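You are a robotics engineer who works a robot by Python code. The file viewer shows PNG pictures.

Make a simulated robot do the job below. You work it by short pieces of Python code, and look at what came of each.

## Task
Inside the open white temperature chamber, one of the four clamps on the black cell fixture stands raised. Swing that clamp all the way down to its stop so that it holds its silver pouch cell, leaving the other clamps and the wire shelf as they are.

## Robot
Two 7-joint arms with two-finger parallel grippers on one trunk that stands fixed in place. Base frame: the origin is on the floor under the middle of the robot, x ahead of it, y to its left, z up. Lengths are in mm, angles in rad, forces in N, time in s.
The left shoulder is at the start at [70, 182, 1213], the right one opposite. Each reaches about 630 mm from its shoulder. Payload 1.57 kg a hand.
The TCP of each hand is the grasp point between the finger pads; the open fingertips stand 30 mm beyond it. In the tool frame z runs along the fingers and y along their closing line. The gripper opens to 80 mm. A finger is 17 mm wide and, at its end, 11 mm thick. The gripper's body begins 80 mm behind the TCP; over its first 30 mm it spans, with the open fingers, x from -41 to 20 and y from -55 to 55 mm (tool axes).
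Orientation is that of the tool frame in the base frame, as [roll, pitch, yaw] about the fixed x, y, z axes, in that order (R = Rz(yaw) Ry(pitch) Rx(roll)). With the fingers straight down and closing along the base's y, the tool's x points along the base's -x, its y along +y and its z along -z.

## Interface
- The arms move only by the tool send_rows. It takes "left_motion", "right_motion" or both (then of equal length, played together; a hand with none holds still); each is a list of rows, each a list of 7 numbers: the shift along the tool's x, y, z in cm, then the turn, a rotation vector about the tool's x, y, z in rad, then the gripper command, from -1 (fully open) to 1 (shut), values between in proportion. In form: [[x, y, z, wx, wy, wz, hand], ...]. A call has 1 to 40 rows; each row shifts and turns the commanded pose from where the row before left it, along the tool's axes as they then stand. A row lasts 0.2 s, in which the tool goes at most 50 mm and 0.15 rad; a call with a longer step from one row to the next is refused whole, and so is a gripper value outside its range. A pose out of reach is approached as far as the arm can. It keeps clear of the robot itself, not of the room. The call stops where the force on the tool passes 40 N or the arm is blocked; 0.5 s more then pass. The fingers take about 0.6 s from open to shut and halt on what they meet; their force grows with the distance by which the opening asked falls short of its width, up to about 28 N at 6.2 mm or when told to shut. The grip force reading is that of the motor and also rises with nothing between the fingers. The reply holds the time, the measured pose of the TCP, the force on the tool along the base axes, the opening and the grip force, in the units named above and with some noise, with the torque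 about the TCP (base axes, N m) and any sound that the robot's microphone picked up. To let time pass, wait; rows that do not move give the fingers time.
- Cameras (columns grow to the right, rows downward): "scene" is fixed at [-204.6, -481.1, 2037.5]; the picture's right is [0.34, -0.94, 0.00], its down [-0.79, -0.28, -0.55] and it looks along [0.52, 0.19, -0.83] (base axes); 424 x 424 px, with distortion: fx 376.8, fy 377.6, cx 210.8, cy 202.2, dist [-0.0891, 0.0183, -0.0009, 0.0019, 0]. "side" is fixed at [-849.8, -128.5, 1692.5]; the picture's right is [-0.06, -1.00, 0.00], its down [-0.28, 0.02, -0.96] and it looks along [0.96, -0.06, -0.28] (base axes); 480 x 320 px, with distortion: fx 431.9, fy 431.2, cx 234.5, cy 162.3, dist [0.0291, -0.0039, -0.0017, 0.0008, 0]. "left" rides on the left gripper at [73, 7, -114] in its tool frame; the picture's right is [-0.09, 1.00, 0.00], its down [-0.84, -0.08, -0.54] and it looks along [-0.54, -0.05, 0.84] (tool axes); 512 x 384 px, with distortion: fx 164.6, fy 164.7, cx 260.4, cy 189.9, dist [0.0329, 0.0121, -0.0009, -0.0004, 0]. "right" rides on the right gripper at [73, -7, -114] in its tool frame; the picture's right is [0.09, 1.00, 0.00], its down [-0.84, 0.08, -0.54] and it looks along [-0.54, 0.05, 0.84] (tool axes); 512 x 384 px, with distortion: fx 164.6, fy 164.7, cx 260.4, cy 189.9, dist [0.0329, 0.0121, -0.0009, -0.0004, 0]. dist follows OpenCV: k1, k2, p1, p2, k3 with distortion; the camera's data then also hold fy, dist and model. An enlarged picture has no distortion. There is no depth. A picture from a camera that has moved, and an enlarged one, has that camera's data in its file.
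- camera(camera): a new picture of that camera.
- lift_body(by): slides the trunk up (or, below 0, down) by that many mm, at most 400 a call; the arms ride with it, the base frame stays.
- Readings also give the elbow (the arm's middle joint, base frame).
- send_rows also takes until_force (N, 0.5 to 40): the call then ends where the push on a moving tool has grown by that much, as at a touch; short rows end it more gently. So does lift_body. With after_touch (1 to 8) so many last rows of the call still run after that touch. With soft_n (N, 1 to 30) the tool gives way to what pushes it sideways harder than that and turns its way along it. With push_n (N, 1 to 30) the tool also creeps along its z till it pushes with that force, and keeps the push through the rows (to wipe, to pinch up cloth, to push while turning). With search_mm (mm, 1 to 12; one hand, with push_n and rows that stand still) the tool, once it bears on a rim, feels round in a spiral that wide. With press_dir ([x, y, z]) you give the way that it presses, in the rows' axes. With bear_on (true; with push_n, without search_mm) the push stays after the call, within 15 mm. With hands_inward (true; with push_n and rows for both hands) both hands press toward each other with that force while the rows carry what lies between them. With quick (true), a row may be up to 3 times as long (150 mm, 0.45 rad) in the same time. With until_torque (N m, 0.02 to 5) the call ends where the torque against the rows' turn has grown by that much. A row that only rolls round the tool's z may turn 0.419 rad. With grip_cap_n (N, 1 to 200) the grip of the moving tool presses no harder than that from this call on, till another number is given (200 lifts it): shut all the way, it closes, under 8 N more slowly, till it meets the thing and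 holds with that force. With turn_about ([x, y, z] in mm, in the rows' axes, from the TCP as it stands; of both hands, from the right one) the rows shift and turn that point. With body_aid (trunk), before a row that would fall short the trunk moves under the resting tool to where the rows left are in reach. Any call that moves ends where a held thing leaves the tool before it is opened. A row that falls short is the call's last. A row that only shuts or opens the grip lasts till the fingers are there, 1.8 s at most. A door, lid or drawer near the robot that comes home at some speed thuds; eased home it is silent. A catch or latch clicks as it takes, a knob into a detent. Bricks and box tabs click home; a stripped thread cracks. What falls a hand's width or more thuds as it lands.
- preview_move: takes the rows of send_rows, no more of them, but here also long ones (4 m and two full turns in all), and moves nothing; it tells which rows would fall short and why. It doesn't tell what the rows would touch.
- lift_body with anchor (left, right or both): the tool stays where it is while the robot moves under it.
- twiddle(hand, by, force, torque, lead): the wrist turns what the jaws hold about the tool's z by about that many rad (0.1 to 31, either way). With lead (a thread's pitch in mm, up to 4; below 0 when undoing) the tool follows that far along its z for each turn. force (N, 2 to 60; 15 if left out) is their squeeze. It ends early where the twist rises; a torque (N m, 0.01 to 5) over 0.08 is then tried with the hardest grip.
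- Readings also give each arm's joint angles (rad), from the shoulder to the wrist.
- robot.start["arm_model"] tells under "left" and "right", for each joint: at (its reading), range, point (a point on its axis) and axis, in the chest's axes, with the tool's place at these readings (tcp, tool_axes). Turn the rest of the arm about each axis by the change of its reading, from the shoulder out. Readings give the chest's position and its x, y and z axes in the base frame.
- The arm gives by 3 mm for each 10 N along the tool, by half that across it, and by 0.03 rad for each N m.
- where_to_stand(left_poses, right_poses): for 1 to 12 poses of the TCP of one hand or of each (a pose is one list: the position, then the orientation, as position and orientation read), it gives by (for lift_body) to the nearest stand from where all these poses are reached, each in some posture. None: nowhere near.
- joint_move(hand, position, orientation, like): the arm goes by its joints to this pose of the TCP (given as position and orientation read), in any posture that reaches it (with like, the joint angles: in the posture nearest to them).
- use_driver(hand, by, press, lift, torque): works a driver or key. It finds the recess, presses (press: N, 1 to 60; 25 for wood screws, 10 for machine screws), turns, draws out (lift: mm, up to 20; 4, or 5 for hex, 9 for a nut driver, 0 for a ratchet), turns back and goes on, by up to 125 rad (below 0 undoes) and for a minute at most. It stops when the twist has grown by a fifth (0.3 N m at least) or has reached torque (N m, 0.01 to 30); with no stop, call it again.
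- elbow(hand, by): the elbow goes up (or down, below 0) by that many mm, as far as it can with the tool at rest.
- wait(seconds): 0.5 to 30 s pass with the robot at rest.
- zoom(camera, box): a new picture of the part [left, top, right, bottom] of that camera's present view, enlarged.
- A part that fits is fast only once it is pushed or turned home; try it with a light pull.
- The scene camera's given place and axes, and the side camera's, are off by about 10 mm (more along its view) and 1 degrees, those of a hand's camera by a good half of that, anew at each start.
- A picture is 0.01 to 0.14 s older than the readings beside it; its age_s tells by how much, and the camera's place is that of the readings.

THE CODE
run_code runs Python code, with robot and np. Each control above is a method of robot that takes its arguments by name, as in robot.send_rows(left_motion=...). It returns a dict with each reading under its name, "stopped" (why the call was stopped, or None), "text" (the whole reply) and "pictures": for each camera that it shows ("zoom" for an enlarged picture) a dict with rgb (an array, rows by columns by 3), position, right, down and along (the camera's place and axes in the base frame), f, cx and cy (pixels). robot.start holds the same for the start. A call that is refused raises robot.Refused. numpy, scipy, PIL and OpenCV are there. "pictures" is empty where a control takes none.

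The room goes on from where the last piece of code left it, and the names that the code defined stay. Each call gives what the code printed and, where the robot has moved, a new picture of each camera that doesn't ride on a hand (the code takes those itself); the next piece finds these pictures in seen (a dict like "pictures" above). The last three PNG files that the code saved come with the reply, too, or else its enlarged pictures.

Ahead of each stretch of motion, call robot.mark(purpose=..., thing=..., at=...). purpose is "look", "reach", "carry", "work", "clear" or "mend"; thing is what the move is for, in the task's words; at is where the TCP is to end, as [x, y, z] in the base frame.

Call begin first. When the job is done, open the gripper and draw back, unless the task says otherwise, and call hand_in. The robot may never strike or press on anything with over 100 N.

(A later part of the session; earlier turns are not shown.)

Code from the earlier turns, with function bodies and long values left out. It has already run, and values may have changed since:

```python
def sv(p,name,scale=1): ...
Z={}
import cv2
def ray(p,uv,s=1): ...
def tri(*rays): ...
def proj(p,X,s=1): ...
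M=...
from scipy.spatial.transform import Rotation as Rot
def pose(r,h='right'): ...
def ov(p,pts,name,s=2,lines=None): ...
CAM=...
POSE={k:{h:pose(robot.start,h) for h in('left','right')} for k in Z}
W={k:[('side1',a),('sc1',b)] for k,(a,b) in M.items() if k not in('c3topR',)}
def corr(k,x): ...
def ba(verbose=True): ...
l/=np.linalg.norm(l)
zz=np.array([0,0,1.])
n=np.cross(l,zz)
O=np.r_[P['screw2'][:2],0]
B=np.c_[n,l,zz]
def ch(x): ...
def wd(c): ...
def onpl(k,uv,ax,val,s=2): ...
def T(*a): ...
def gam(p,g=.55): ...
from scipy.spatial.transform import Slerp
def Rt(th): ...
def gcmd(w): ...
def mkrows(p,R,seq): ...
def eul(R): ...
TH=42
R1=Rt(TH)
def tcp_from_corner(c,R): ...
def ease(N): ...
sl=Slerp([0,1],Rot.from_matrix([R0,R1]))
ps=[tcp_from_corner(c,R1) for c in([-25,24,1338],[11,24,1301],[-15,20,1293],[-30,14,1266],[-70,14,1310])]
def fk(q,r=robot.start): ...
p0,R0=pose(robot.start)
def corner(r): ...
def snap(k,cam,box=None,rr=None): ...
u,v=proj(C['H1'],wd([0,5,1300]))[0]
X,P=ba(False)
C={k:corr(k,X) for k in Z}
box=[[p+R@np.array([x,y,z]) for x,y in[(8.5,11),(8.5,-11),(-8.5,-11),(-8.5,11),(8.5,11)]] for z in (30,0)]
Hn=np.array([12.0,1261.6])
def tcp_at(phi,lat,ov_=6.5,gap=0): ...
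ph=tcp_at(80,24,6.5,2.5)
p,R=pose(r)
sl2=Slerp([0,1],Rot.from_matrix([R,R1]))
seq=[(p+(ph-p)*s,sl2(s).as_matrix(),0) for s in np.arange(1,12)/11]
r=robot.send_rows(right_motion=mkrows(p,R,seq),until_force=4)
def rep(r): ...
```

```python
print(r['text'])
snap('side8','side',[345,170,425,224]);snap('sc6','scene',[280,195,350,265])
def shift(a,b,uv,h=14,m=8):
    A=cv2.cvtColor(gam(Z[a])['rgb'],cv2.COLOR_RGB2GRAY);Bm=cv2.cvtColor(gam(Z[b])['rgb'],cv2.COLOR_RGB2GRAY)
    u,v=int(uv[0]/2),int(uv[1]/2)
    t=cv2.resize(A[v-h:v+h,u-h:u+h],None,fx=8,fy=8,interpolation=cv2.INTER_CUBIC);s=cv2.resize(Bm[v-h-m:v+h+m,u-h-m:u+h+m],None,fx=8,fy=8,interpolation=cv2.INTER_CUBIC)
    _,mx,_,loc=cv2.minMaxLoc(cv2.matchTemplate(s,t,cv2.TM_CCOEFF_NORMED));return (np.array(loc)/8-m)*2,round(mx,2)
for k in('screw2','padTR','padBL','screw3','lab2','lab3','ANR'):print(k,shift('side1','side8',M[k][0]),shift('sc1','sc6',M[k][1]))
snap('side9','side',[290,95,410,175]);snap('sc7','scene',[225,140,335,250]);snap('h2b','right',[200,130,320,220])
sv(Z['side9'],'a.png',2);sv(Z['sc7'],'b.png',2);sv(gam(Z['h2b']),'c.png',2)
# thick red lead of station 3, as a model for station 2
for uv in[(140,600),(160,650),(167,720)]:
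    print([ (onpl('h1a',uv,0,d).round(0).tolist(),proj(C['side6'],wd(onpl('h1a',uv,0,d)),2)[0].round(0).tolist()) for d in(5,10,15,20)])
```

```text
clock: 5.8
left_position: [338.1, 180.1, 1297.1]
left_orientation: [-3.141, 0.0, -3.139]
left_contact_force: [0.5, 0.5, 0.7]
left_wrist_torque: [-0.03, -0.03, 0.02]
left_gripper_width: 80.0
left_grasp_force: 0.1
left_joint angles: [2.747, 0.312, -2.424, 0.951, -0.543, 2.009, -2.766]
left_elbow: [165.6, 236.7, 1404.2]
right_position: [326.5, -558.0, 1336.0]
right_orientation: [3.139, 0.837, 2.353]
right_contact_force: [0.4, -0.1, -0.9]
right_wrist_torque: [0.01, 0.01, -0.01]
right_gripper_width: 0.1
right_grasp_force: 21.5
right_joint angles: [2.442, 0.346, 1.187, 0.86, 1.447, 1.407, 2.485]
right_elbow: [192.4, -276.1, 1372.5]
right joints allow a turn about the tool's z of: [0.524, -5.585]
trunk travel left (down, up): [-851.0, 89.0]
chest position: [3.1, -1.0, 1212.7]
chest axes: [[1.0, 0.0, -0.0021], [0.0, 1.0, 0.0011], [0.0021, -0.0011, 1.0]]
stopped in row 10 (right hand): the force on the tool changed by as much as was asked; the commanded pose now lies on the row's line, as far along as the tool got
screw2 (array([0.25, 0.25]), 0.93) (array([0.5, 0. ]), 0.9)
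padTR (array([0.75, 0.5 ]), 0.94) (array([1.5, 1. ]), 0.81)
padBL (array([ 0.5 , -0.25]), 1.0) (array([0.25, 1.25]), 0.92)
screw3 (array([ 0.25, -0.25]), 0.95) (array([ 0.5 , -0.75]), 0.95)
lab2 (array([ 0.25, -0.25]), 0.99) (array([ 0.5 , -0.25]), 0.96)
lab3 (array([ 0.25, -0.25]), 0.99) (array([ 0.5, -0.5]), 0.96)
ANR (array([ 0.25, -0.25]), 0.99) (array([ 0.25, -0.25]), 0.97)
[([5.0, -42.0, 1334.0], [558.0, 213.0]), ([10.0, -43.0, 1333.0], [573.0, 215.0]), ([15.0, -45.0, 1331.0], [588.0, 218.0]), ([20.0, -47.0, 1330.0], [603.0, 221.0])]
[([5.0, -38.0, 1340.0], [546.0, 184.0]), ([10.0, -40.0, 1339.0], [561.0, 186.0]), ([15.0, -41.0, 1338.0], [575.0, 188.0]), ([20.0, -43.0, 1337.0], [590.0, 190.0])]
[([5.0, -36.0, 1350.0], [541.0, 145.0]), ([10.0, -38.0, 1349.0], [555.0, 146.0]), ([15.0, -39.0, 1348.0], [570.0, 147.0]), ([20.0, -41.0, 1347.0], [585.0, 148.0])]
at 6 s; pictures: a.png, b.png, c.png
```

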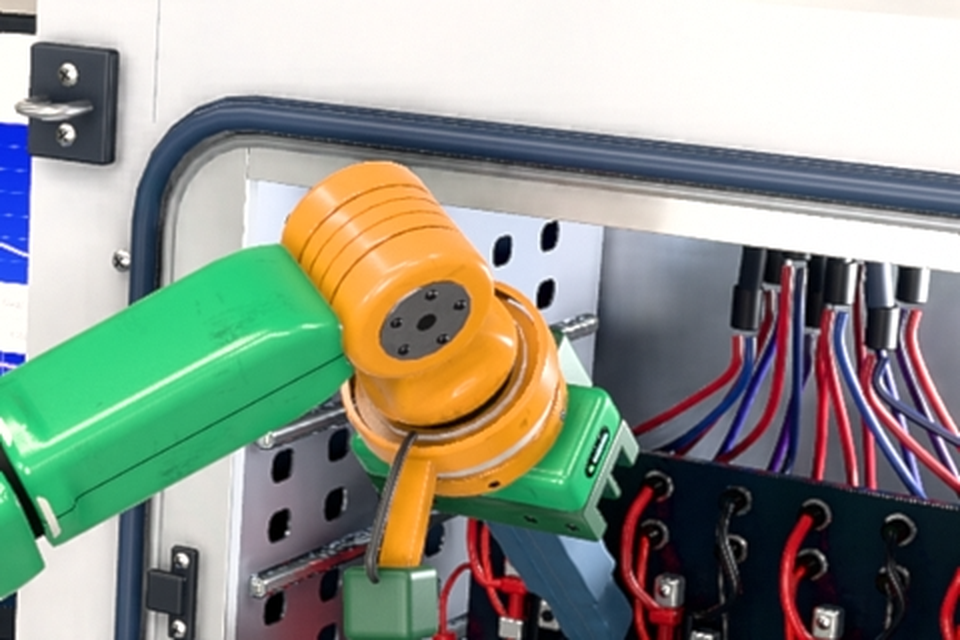

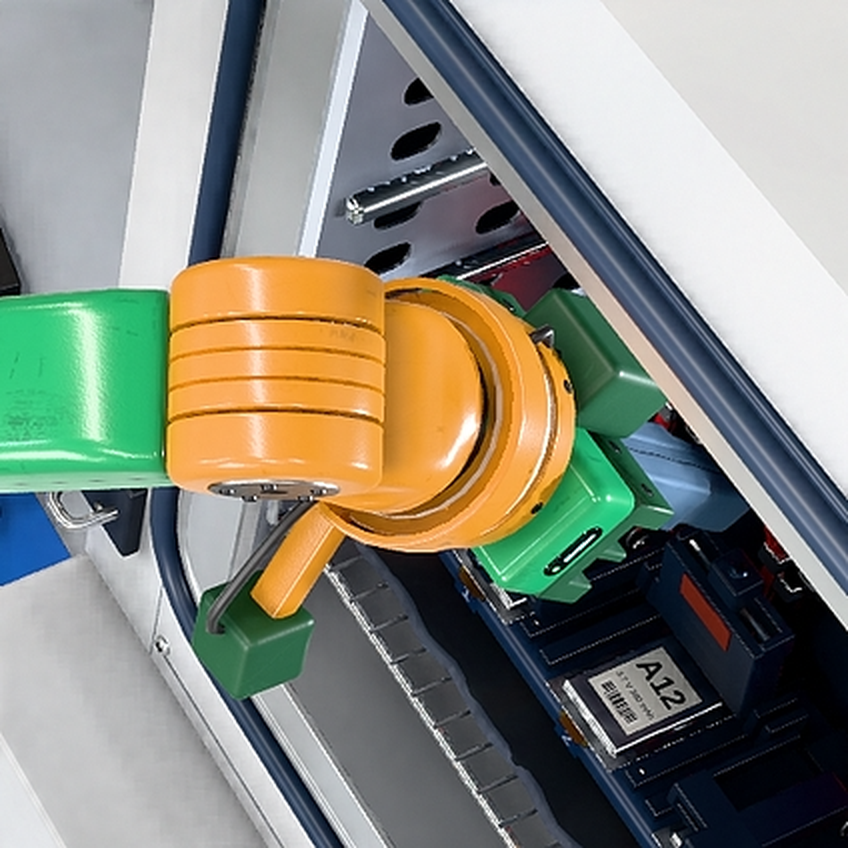

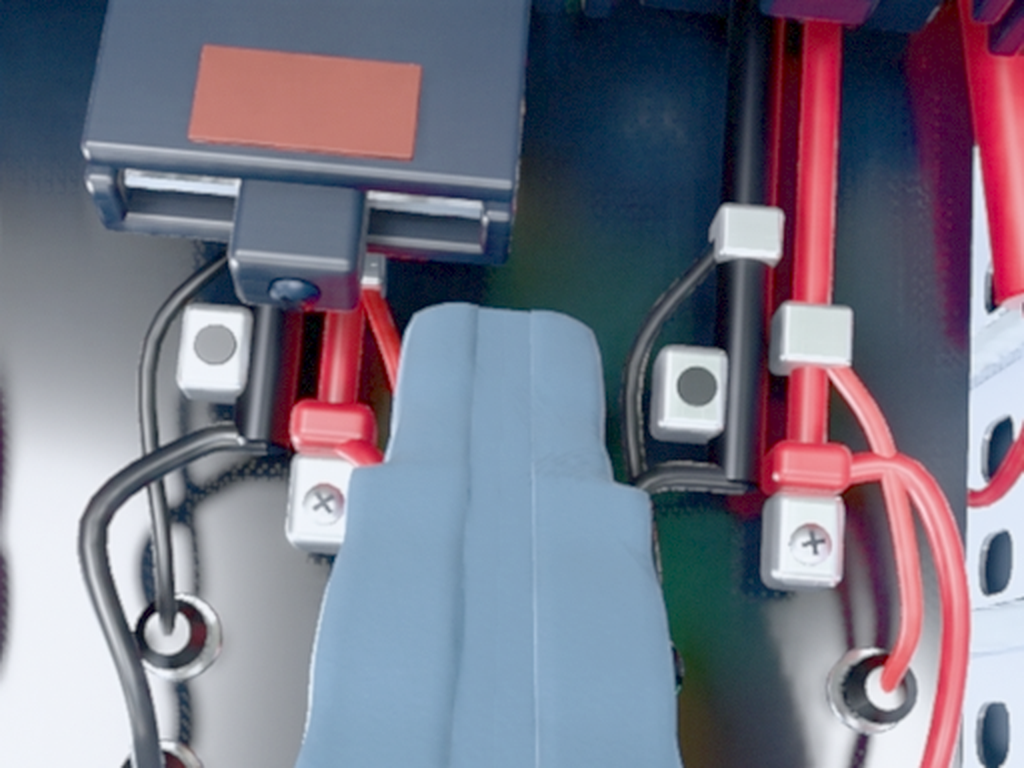

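```python
p,R=pose(r)
robot.mark(purpose='reach',thing='top of the raised clamp',at=[float(v) for v in p-zz*7])
seq=[(p-zz*1.5*i,R,0) for i in range(1,7)]
r=robot.send_rows(right_motion=mkrows(p,R,seq),until_force=3);rep(r);print(r['right_wrist_torque'])
snap('h3a','right',[185,110,305,200]);snap('side10','side',[340,160,420,214])
sv(gam(Z['h3a']),'a.png',2);sv(gam(Z['side10']),'b.png',2)
```

```text
stopped in row 6 (right hand): the force on the tool changed by as much as was asked; the commanded pose now lies on the row's line, as far along as the tool got |t 7.7 corner [   5.    23.3 1303.4] F(d,l,z) [-1.1  0.8  1.1] rot [-0.002  0.001  0.   ] ["stopped in row 6 (right hand): the force on the tool changed by as much as was asked; the commanded pose now lies on the row's line, as far along as the tool got"]
[0.04, 0.01, 0.01]
at 8 s; pictures: scene, side, a.png, b.png
```

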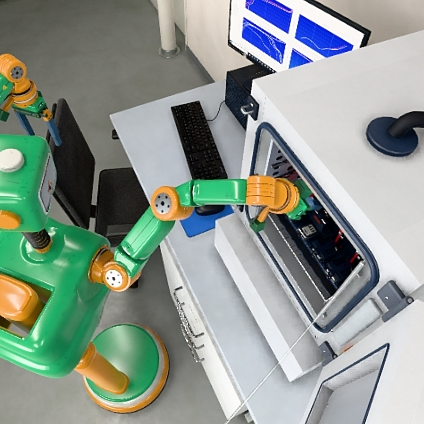

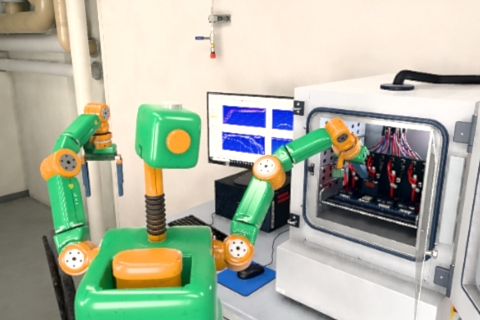

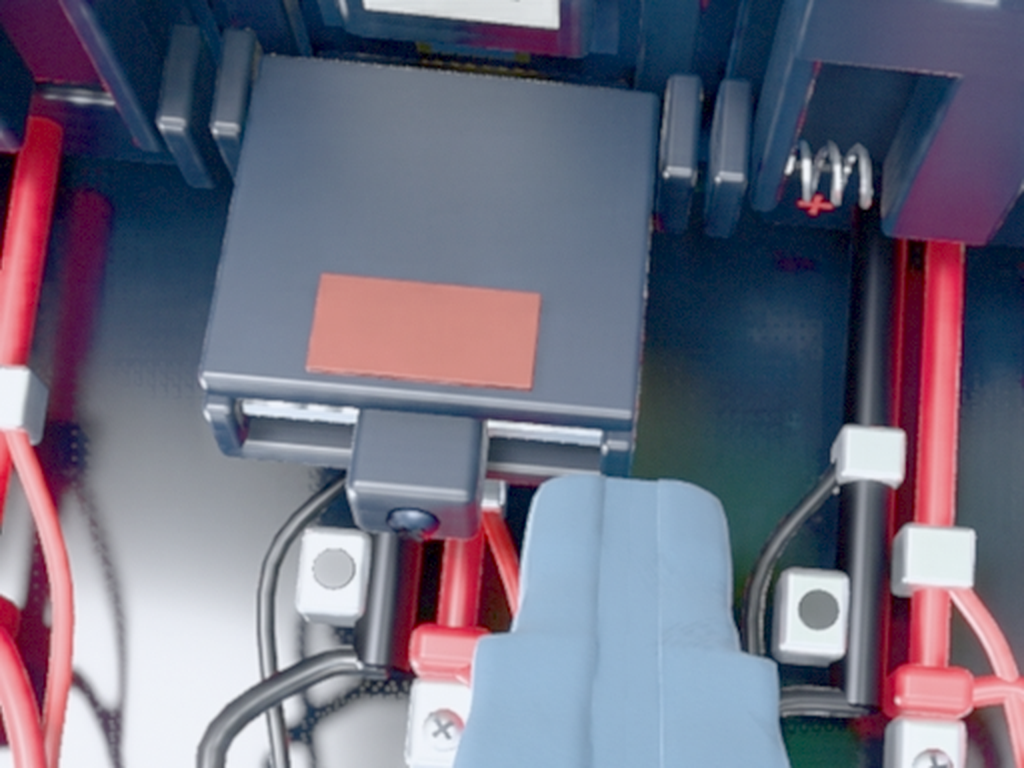

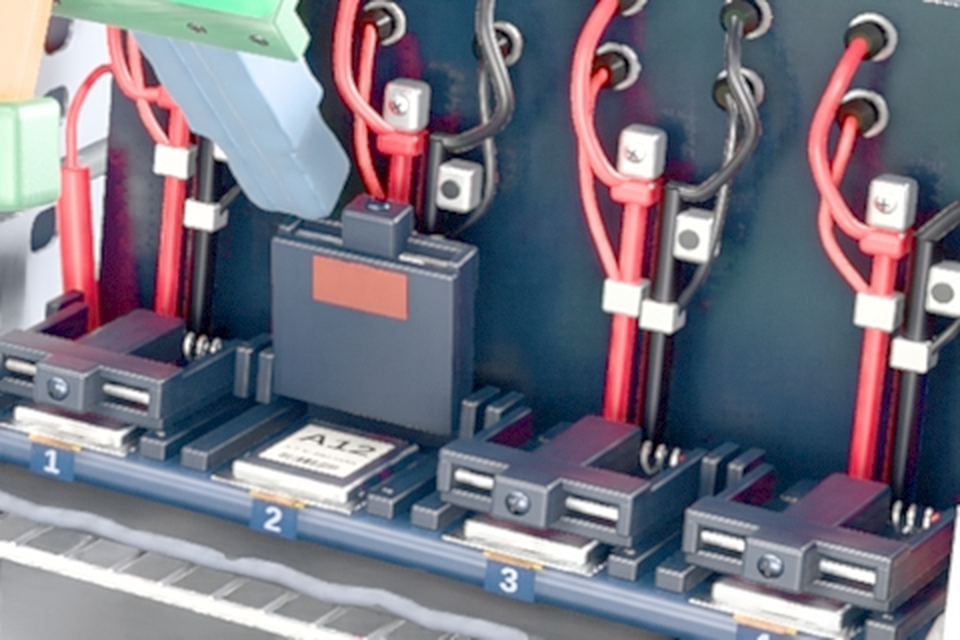

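```python
p,R=pose(r);Fc=np.array([6,0,30.]);c0=ch(p+R@Fc);print(c0)
def arc(c,a):
    a=np.radians(a);v=np.array([c[0],c[2]])-Hn
    w=Hn+np.array([v[0]*np.cos(a)-v[1]*np.sin(a),v[0]*np.sin(a)+v[1]*np.cos(a)]);return np.array([w[0],c[1],w[1]])
seq=[(wd(arc(c0-np.array([0,0,.7]),a))-R@Fc,R,0) for a in(0.5,3,7,11.5,16,20)]
robot.mark(purpose='work',thing='raised clamp: swing it down',at=[float(v) for v in seq[-1][0]])
pd=R.T@(n*np.cos(np.radians(72))-zz*np.sin(np.radians(72)))
r=robot.send_rows(right_motion=mkrows(p,R,seq),push_n=5,press_dir=[float(v) for v in pd]);rep(r);print(r['right_wrist_torque'],(pose(r)[0]-seq[-1][0])@B)
snap('h4a','right',[185,110,305,200]);snap('side11','side',[345,170,425,224]);snap('sc8','scene',[280,195,350,265])
sv(gam(Z['h4a']),'a.png',2);sv(gam(Z['side11']),'b.png',2);sv(gam(Z['sc8']),'c.png',2)
```

```text
[   6.341   23.278 1304.853]
None |t 9.2 corner [ -10.1   24.4 1297.2] F(d,l,z) [-0.8 -0.1  4.9] rot [ 0.001 -0.005  0.001] []
[-0.08, -0.04, -0.05] [-1.064  1.226 -1.098]
at 9 s; pictures: scene, side, a.png, b.png, c.png
```

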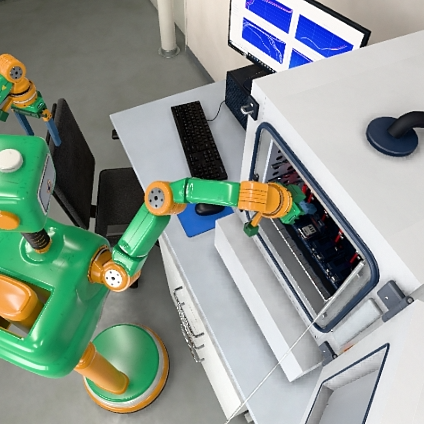

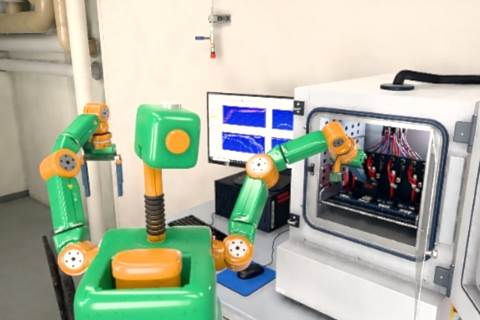

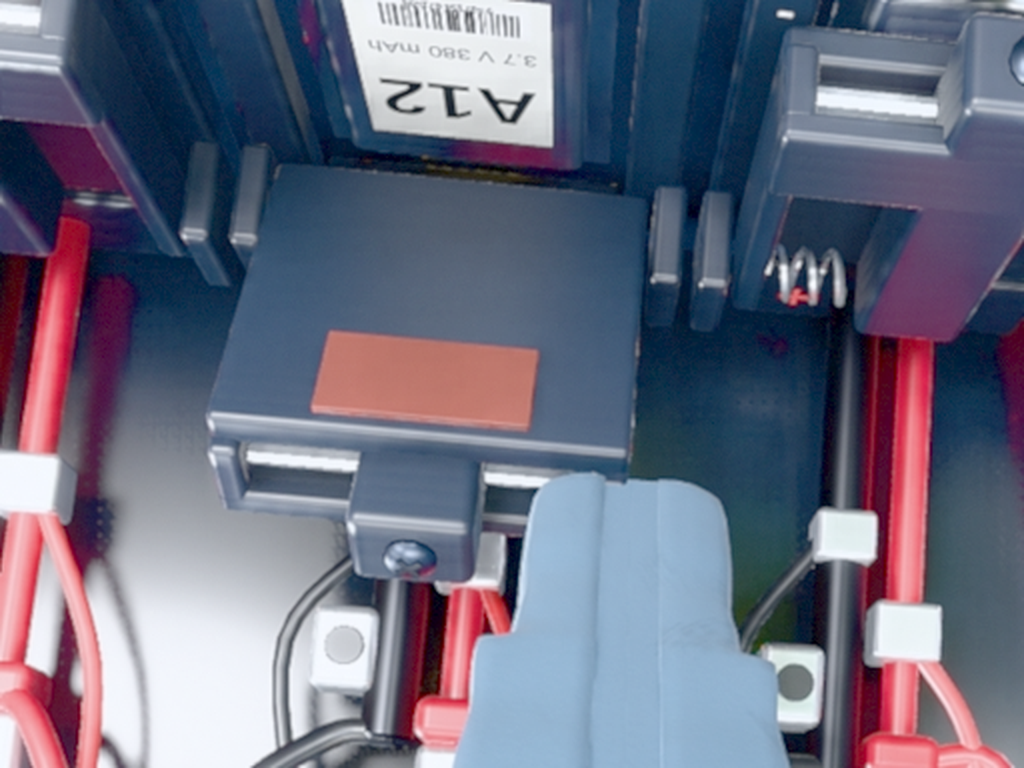

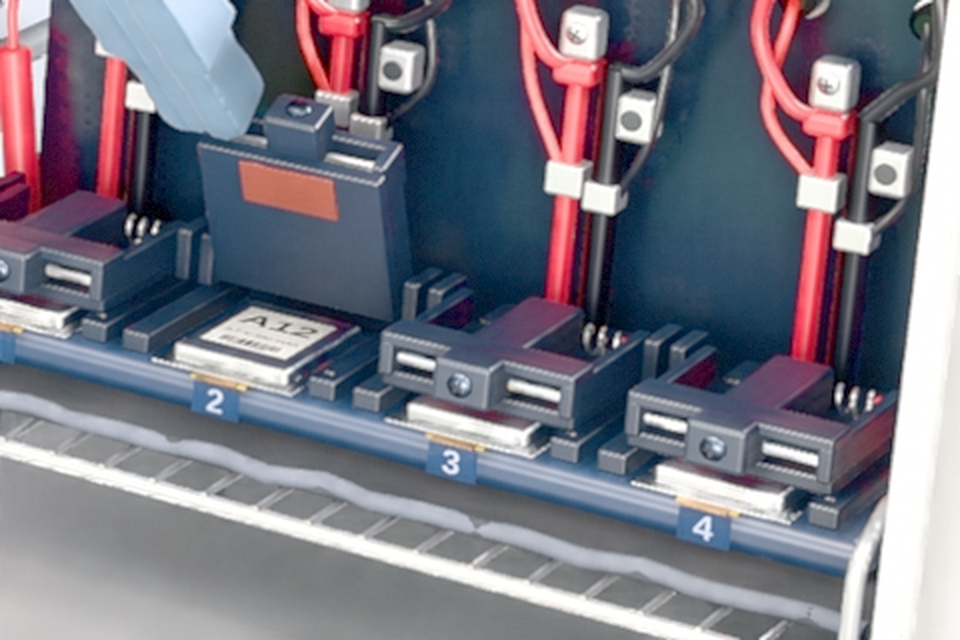

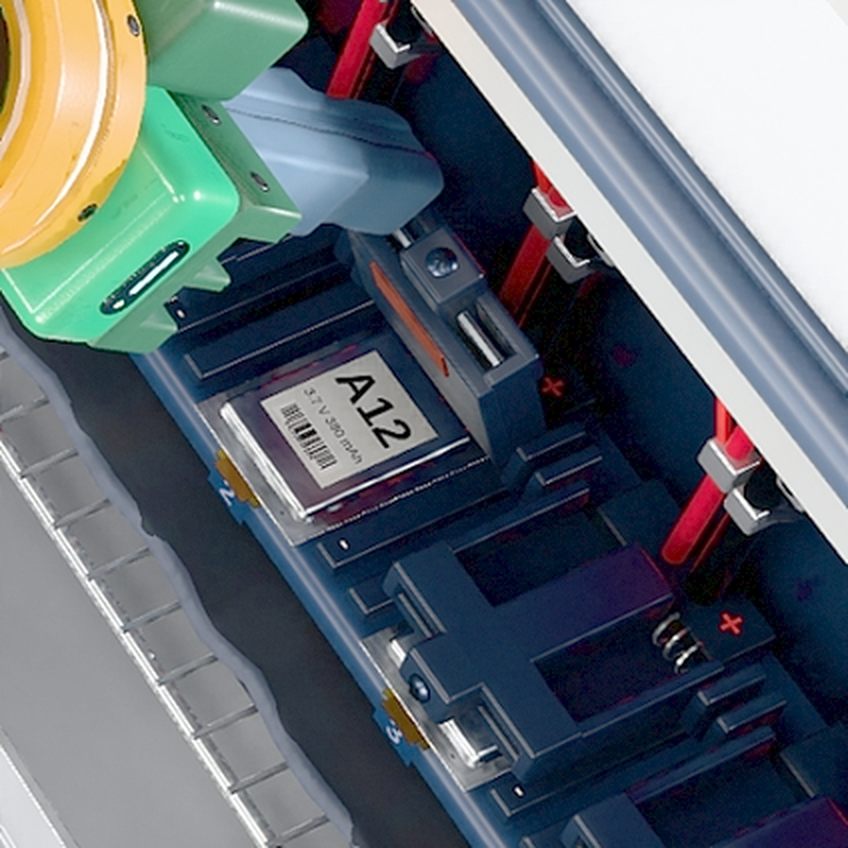

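```python
def ang(*a):
    s,e=T(*a);v=np.array([s[0],s[2]])-Hn;print('screw',s,e,'r',np.hypot(*v).round(1));return np.degrees(np.arctan2(v[1],-v[0]))-.9
phi=ang(('h4a',(409,557)),('side11',(298,109)),('sc8',(441,262)));print(phi)
f=np.radians(phi);E=Hn+43*np.array([-np.cos(f),np.sin(f)])+6*np.array([np.sin(f),np.cos(f)]);print(E)
assert E[0]<3.5
p,R=pose(r)
way=[(-7.5,23.5,1303),(-3,23,1306.5),(2,23,1307),(6.3,23,1305)]
seq=[(wd(c)-R1@Fc,R1,0) for c in way]
robot.mark(purpose='reach',thing='back edge of the raised clamp',at=[float(v) for v in seq[-1][0]])
r=robot.send_rows(right_motion=mkrows(p,R,seq));rep(r);print((pose(r)[0]-seq[-1][0])@B)
snap('h5a','right',[185,110,305,200]);snap('side12','side',[345,170,425,224]);snap('sc9','scene',[280,195,350,265])
sv(gam(Z['h5a']),'a.png',2);sv(gam(Z['side12']),'b.png',2);sv(gam(Z['sc9']),'c.png',2)
```

```text
screw [  -7.1    1.3 1308.5] [1.0, 0.7, 0.5] r 50.6
66.94141573022897
[   0.679 1303.515]
None |t 10.2 corner [   5.8   23.3 1301.5] F(d,l,z) [-3.  -0.2  0.9] rot [-0.001  0.006  0.003] []
[ 0.978  0.276 -1.933]
at 10 s; pictures: scene, side, a.png, b.png, c.png
```

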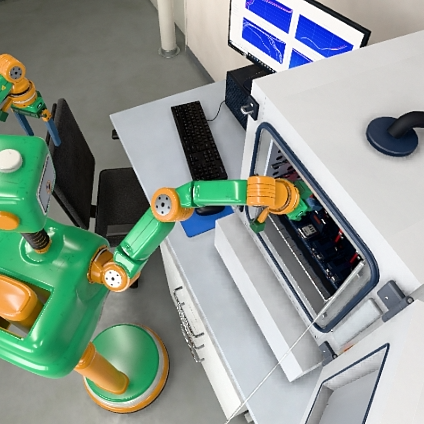

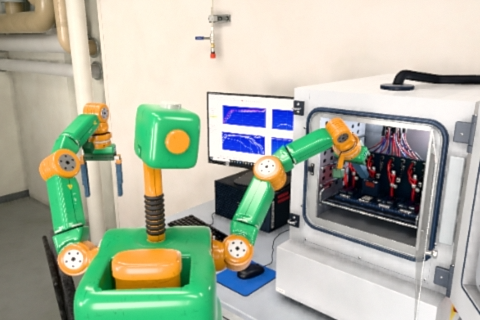

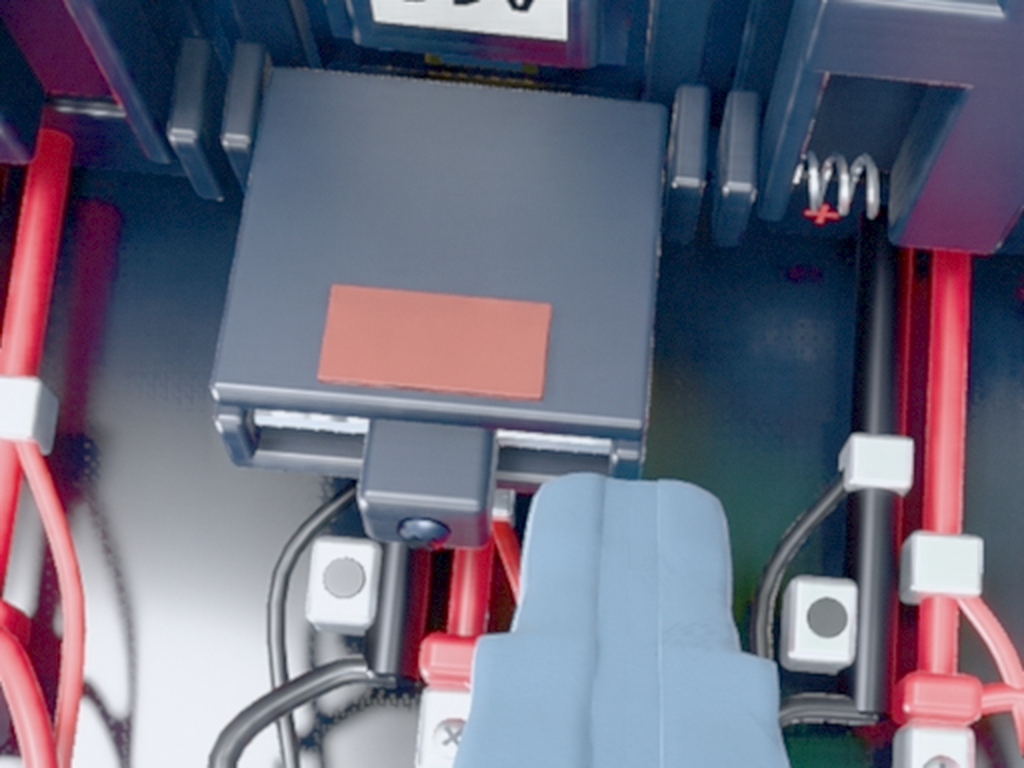

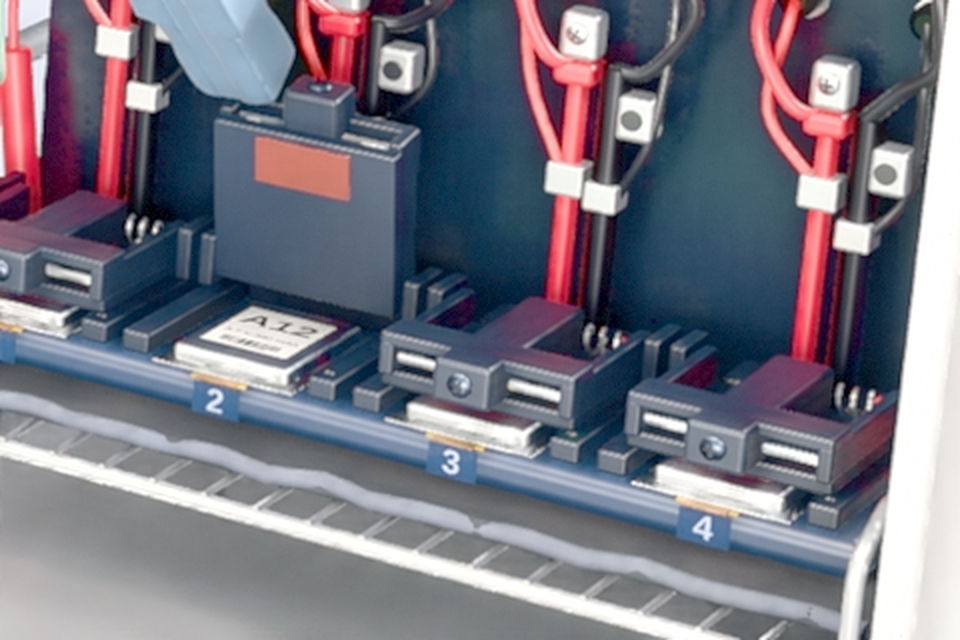

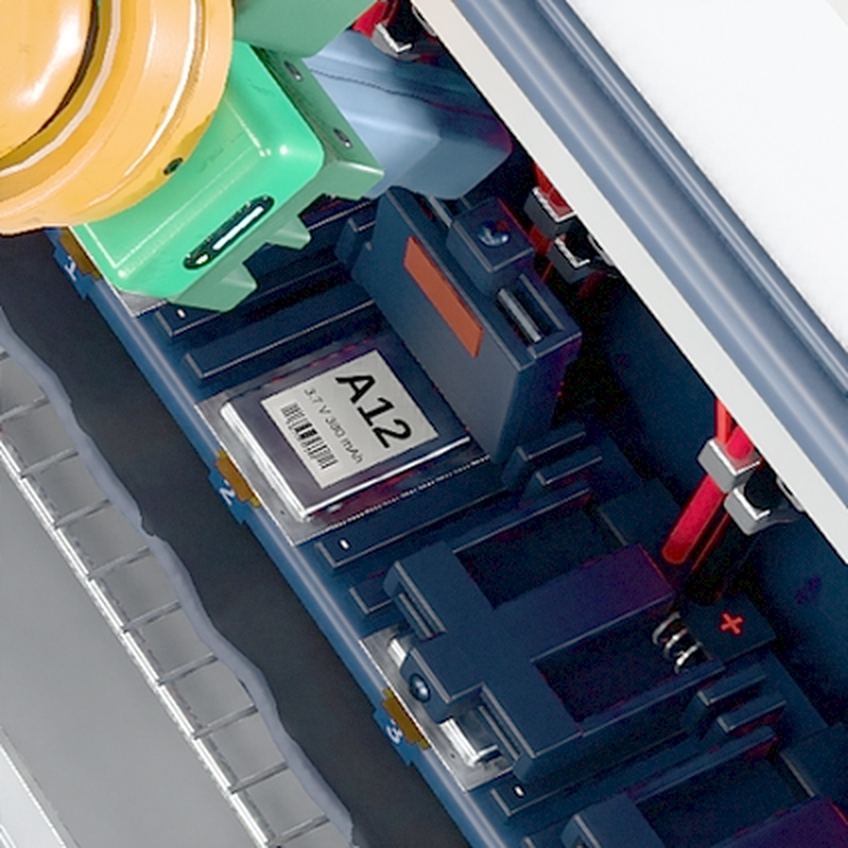

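```python
print('rail dot',T(('sc1',(343,545)),('side1',(329,373))),'rail corner',T(('sc1',(333,568)),('side1',(335,378))))
p,R=pose(r)
Fg=np.array([1,0,25.3]);g0=np.array([3.9,0.3,1300.4]);pg=wd(g0)-R1@Fg
way=[((3,22.5,1312),0),((0,18,1321),20),((-1,10,1323),58),((-1,3,1323),58),((-1,0.3,1321),58)]
seq=[(wd(c)-R1@Fc,R1,w) for c,w in way]
def swing(g,a,th):return (wd(arc(g,a))-Rt(th)@Fg,Rt(th),0)
sw=[swing(g0,80*s,42-27*s) for s in np.linspace(0,1,17)]
pv=robot.preview_move(right_motion=mkrows(p,R,seq+sw+[(sw[-1][0]-n*30,sw[-1][1],50),(sw[-1][0]-n*110+zz*50,Rt(35),80)]))['text'];print(pv)
robot.mark(purpose='mend',thing='raised clamp: take it by its sides',at=[float(v) for v in pg])
r=robot.send_rows(right_motion=mkrows(p,R,seq));rep(r);print((pose(r)[0]-seq[-1][0])@B,r['right_gripper_width'])
snap('h6a','right',[190,100,330,205]);snap('side13','side',[340,160,420,214]);snap('sc10','scene',[280,185,350,255])
sv(gam(Z['h6a']),'a.png',2);sv(gam(Z['side13']),'b.png',2);sv(gam(Z['sc10']),'c.png',2)
```

```text
rail dot (array([ -30.4,  -22.3, 1253.5]), [0.1, 0.1]) rail corner (array([ -35.8,  -26.3, 1254.7]), [0.1, 0.1])
every row is in reach
None |t 12.4 corner [  -1.7    0.6 1319.9] F(d,l,z) [ 0.1 -0.4  0.2] rot [ 0.001 -0.    -0.002] []
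[0.64  0.396 0.367] 58.0
at 12 s; pictures: scene, side, a.png, b.png, c.png
```

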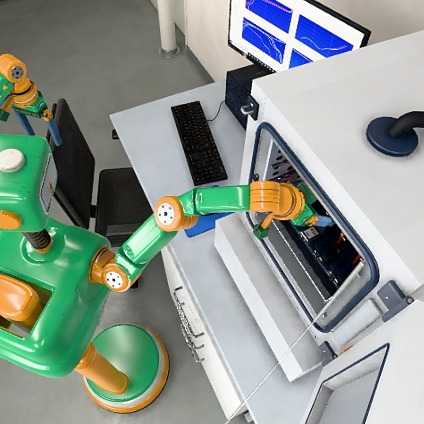

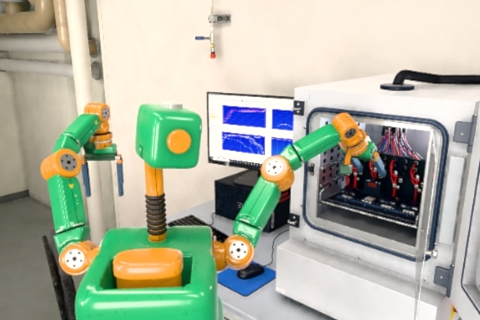

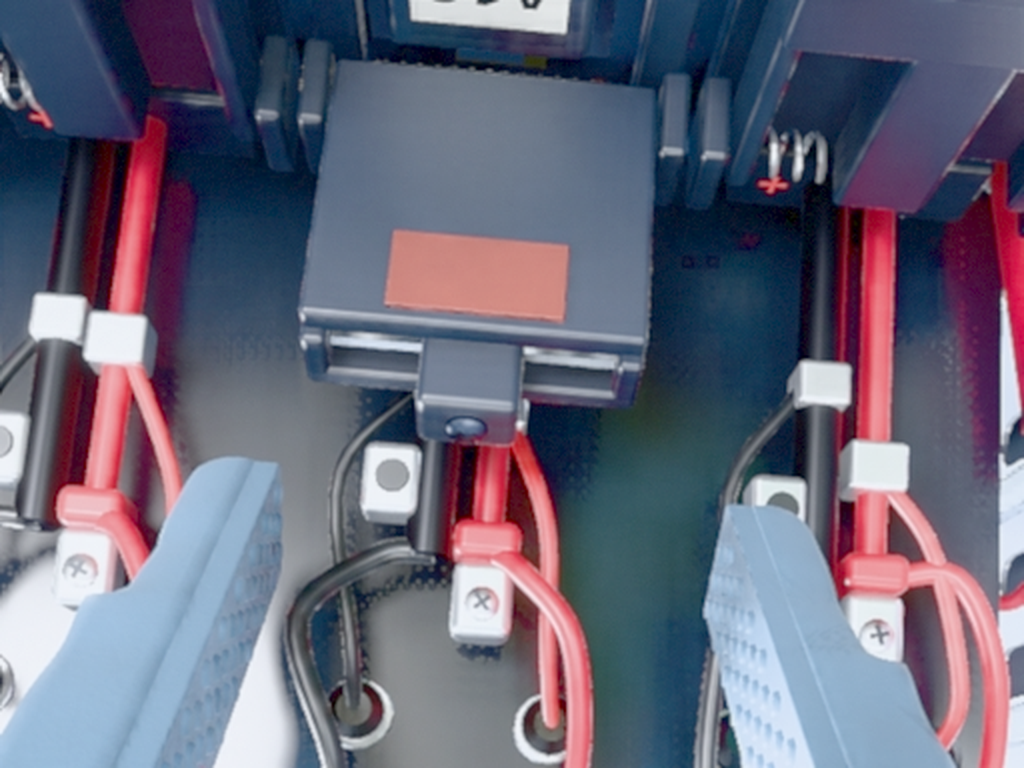

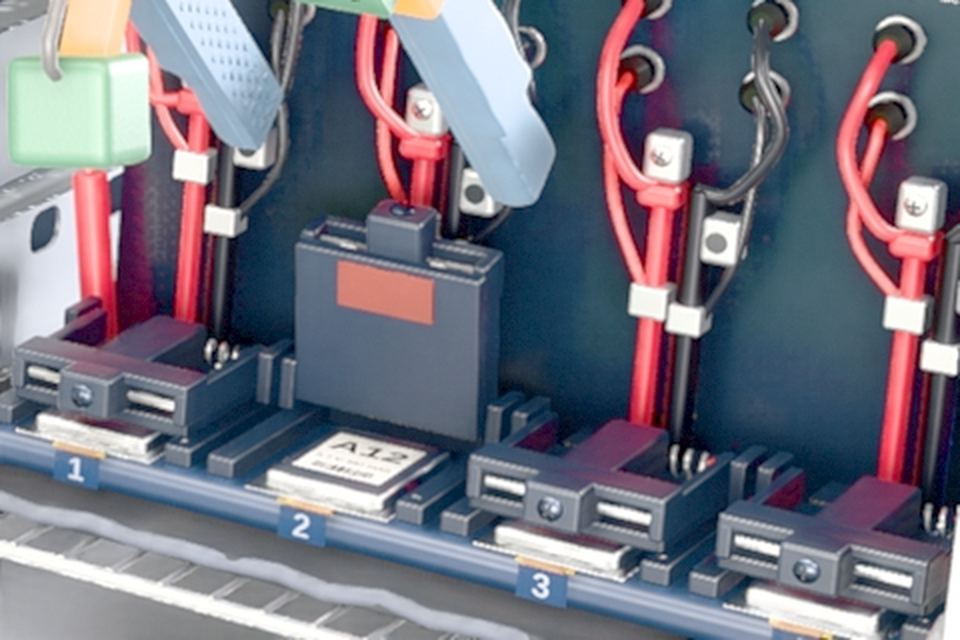

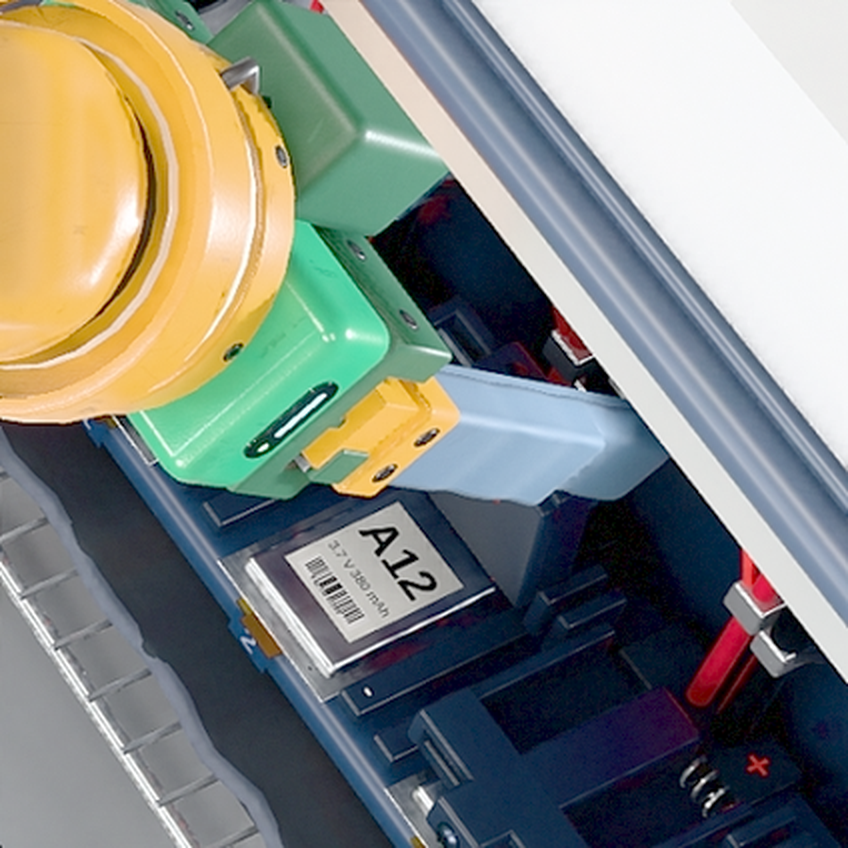

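```python
p,R=pose(r)
print(T(('h6a',(728,505)),('side13',(258,150))),ch(p+R@[6,29,30]))
a=onpl('h6a',(728,505),0,ch(p+R@Fc)[0]);b=onpl('h6a',(277,464),0,ch(p+R@Fc)[0])
c1=onpl('h6a',(300,311),0,-2.2);c2=onpl('h6a',(647,341),0,-2.2)
print(a,b,c1,c2);dl=(c1[1]+c2[1]-a[1]-b[1])/2;print('dl',dl)
assert abs(dl)<2.5
lat=ch(p+R@Fc)[1]+dl
pg=wd([4.4,lat,1295.3])-R1@Fc
robot.mark(purpose='reach',thing='raised clamp: take it by its sides',at=[float(v) for v in pg])
seq=[(p+(pg-p)*s,R1,58) for s in ease(5)]
r=robot.send_rows(right_motion=mkrows(p,R,seq),until_force=6);rep(r);print((pose(r)[0]-pg)@B)
if not r['stopped']:
    r=robot.send_rows(right_motion=[[0,0,0,0,0,0,1]],grip_cap_n=16);rep(r);print(r['right_gripper_width'],r['right_grasp_force'])
snap('h7a','right',[190,110,330,215]);snap('side14','side',[340,160,420,214])
sv(gam(Z['h7a']),'a.png',2);sv(gam(Z['side14']),'b.png',2)
```

```text
(array([   2. ,   32.4, 1320.2]), [0.5, 0.5]) [  -0.359   29.64  1321.302]
[  -0.354   31.848 1320.336] [  -0.354  -28.936 1320.593] [  -2.2    -27.907 1299.702] [  -2.2     19.092 1298.985]
dl -5.863024734905975
Traceback (most recent call last):
  File "code18", line 7, in <module>
    assert abs(dl)<2.5
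           ^^^^^^^^^^^
AssertionError
at 12 s; pictures: none, as the robot has not moved
```

```python
snap('side15','side',[345,170,425,224]);snap('sc11','scene',[295,225,365,295]);snap('H6','right');snap('h6b','right',[90,0,330,180])
print('shelf',shift('side1','side15',(300,520),h=20,m=6),shift('side1','side15',(870,560),h=16,m=6),shift('sc3','sc11',(150,580),h=24,m=8))
sv(gam(Z['side15']),'a.png',2);sv(gam(Z['sc11']),'b.png',2);sv(gam(Z['h6b']),'c.png',2)
```

```text
shelf (array([0.5, 0. ]), 0.99) (array([ 0. , -0.5]), 0.96) (array([ 0.25, -0.25]), 0.97)
at 12 s; pictures: a.png, b.png, c.png
```

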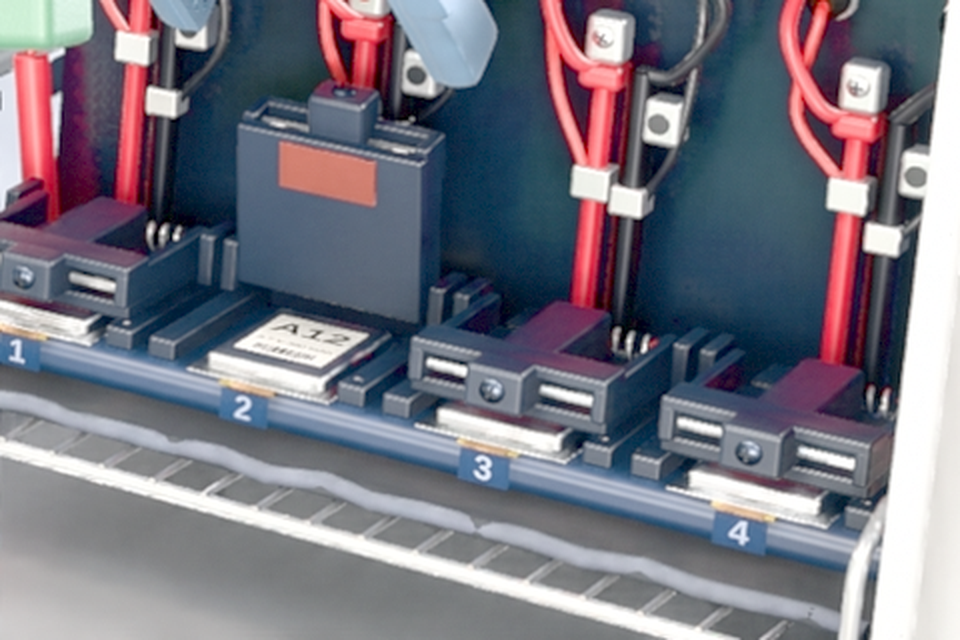

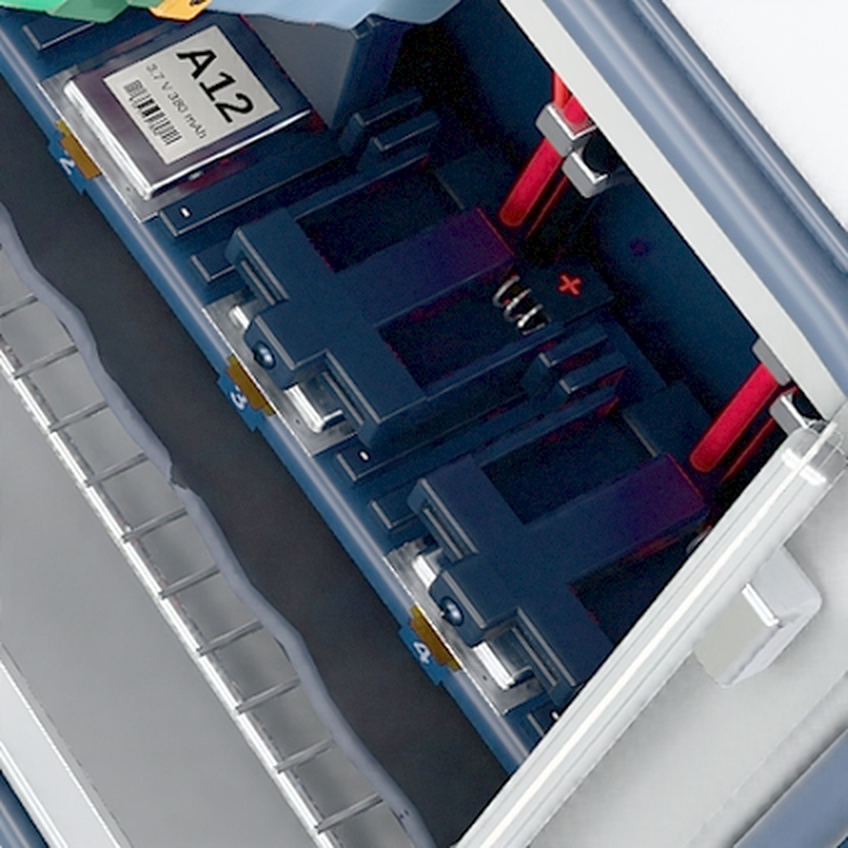

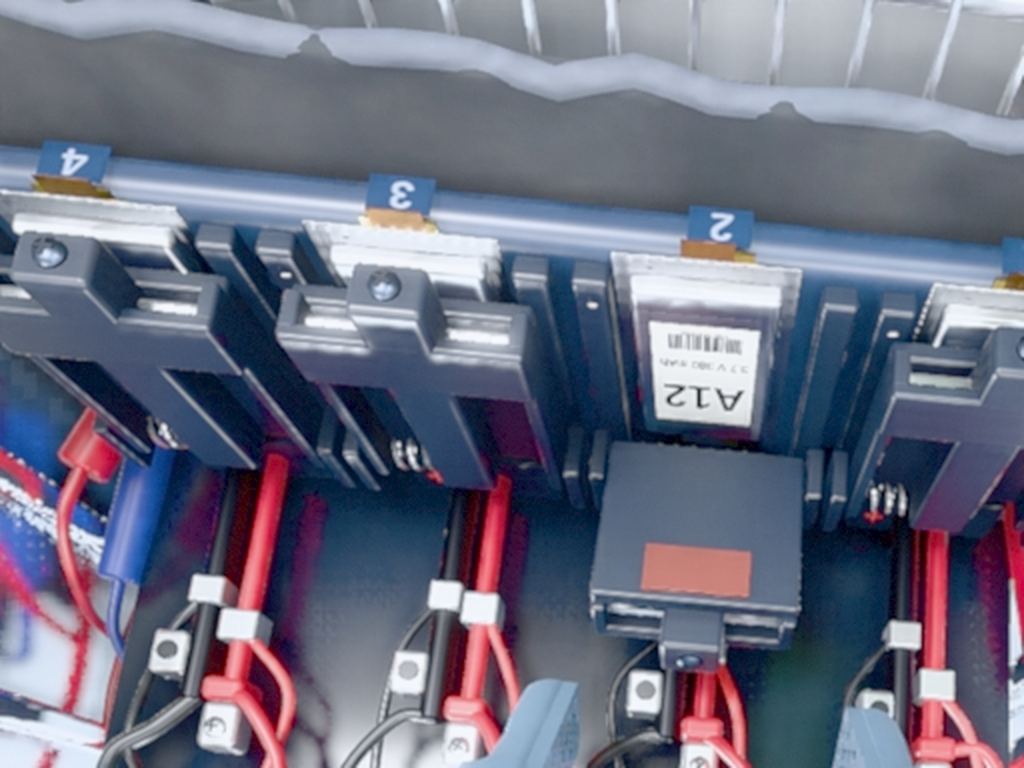

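```python
N={'lab2':[('side15',(243,408)),('sc11',(67,165)),('h6b',(721,226))],'lab3':[('side15',(483,468)),('sc11',(239,399)),('h6b',(402,194))],'lab4':[('side15',(739,533)),('sc11',(422,652)),('h6b',(75,161))],
'screw3':[('side15',(490,390)),('sc11',(263,355)),('h6b',(384,285))],'screw4':[('side15',(747,452)),('sc11',(450,611)),('h6b',(49,252))],'screw2':[('side15',(345,91)),('h6a',(465,428))],
'AFR':[('side15',(366,331)),('sc11',(279,112)),('h6b',(656,417))],'padTL':[('side15',(279,141)),('h6a',(563,320))]}
for k,v in N.items():
    x,e=T(*v);print(k,x,e,(x-ch(P[k])).round(1),[(onpl(a,uv,2,P[k][2])-ch(P[k]))[:2].round(1) for a,uv in v])
```

```text
lab2 [ -39.7   -5.7 1242.6] [0.3, 0.3, 0.6] [-0.3 -7.2 -0.1] [array([ 0.5, -7. ]), array([ 0. , -7.4]), array([-1., -7.])]
lab3 [ -38.   -64.8 1242.3] [0.3, 0.2, 0.4] [ 2.2 -6.8 -1.1] [array([ 0.2, -7.7]), array([ 1.9, -7.3]), array([ 0.6, -6. ])]
lab4 [ -36.7 -124.3 1242. ] [0.1, 0.1, 0.1] [ 3.7 -6.7 -1. ] [array([ 1.6, -7.4]), array([ 3.3, -7. ]), array([ 2.7, -5.7])]
screw3 [ -38.4  -64.9 1261.9] [0.2, 0.2, 0.4] [ 1.  -6.9 -0.4] [array([ 0.6, -7.1]), array([ 1.1, -7.1]), array([ 0. , -6.5])]
screw4 [ -37.2 -124.2 1261.7] [0.1, 0.1, 0.1] [ 2.9 -6.8 -0.6] [array([ 1.7, -7.1]), array([ 2.7, -7. ]), array([ 2.1, -6. ])]
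screw2 [   5.5   -4.6 1311.6] [0.5, 0.5] [ 1.6 -6.  -0.6] [array([ 1.1, -6.3]), array([-1.7, -5.9])]
AFR [   0.8  -17.7 1253.8] [0.7, 0.6, 0.7] [-0.6 -8.1  0.1] [array([ 1.2, -6.9]), array([-0.1, -8.4]), array([-1.6, -8. ])]
padTL [  -3.6    7.2 1298.4] [0.5, 0.5] [-0.9 -6.4 -0. ] [array([ 0.7, -5.9]), array([-2.2, -6.3])]
at 12 s; pictures: none, as the robot has not moved
```

```python
O_old,B_old=O.copy(),B.copy()
O=wd([-0.6,-6.2,0]);Rz=Rot.from_euler('z',1.1,degrees=True).as_matrix();n=Rz@n;l=Rz@l;B=np.c_[n,l,zz];R1=Rt(42)
p,R=pose(r)
a=onpl('h6a',(728,505),0,ch(p+R@Fc)[0]);b=onpl('h6a',(277,464),0,ch(p+R@Fc)[0])
c1=onpl('h6a',(300,311),0,-2.2);c2=onpl('h6a',(647,341),0,-2.2)
lat=ch(p+R@Fc)[1]+(c1[1]+c2[1]-a[1]-b[1])/2;print('lat',lat,ch(p+R@Fc))
pg=wd([4.4,lat,1295.3])-R1@Fc
robot.mark(purpose='reach',thing='raised clamp: take it by its sides',at=[float(v) for v in pg])
D=(pg-p)@B
seq=[(p+B@(D*np.array([s,sl_,s])),R1,58) for s,sl_ in zip((.12,.3,.49,.68,.86,1),(.35,.75,1,1,1,1))]
r=robot.send_rows(right_motion=mkrows(p,R,seq),until_force=5);rep(r);print((pose(r)[0]-pg)@B)
if not r['stopped']:
    r=robot.send_rows(right_motion=[[0,0,0,0,0,0,1]],grip_cap_n=12);rep(r);print(r['right_gripper_width'],r['right_grasp_force'])
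snap('h7a','right',[190,110,330,215]);snap('side14','side',[345,170,425,224])
sv(gam(Z['h7a']),'a.png',2);sv(gam(Z['side14']),'b.png',2)
```

```text
lat 1.0718135125061607 [   0.377    6.834 1321.372]
None |t 14.0 corner [   2.7    0.8 1293.8] F(d,l,z) [-0.4 -0.1 -0.6] rot [ 0.002  0.001 -0.   ] []
[-0.379 -0.184 -0.033]
None |t 15.3 corner [   2.4    1.1 1293.3] F(d,l,z) [ 0.1  0.4 -1.1] rot [-0.004  0.004  0.004] []
47.1 11.0
at 15 s; pictures: scene, side, a.png, b.png
```

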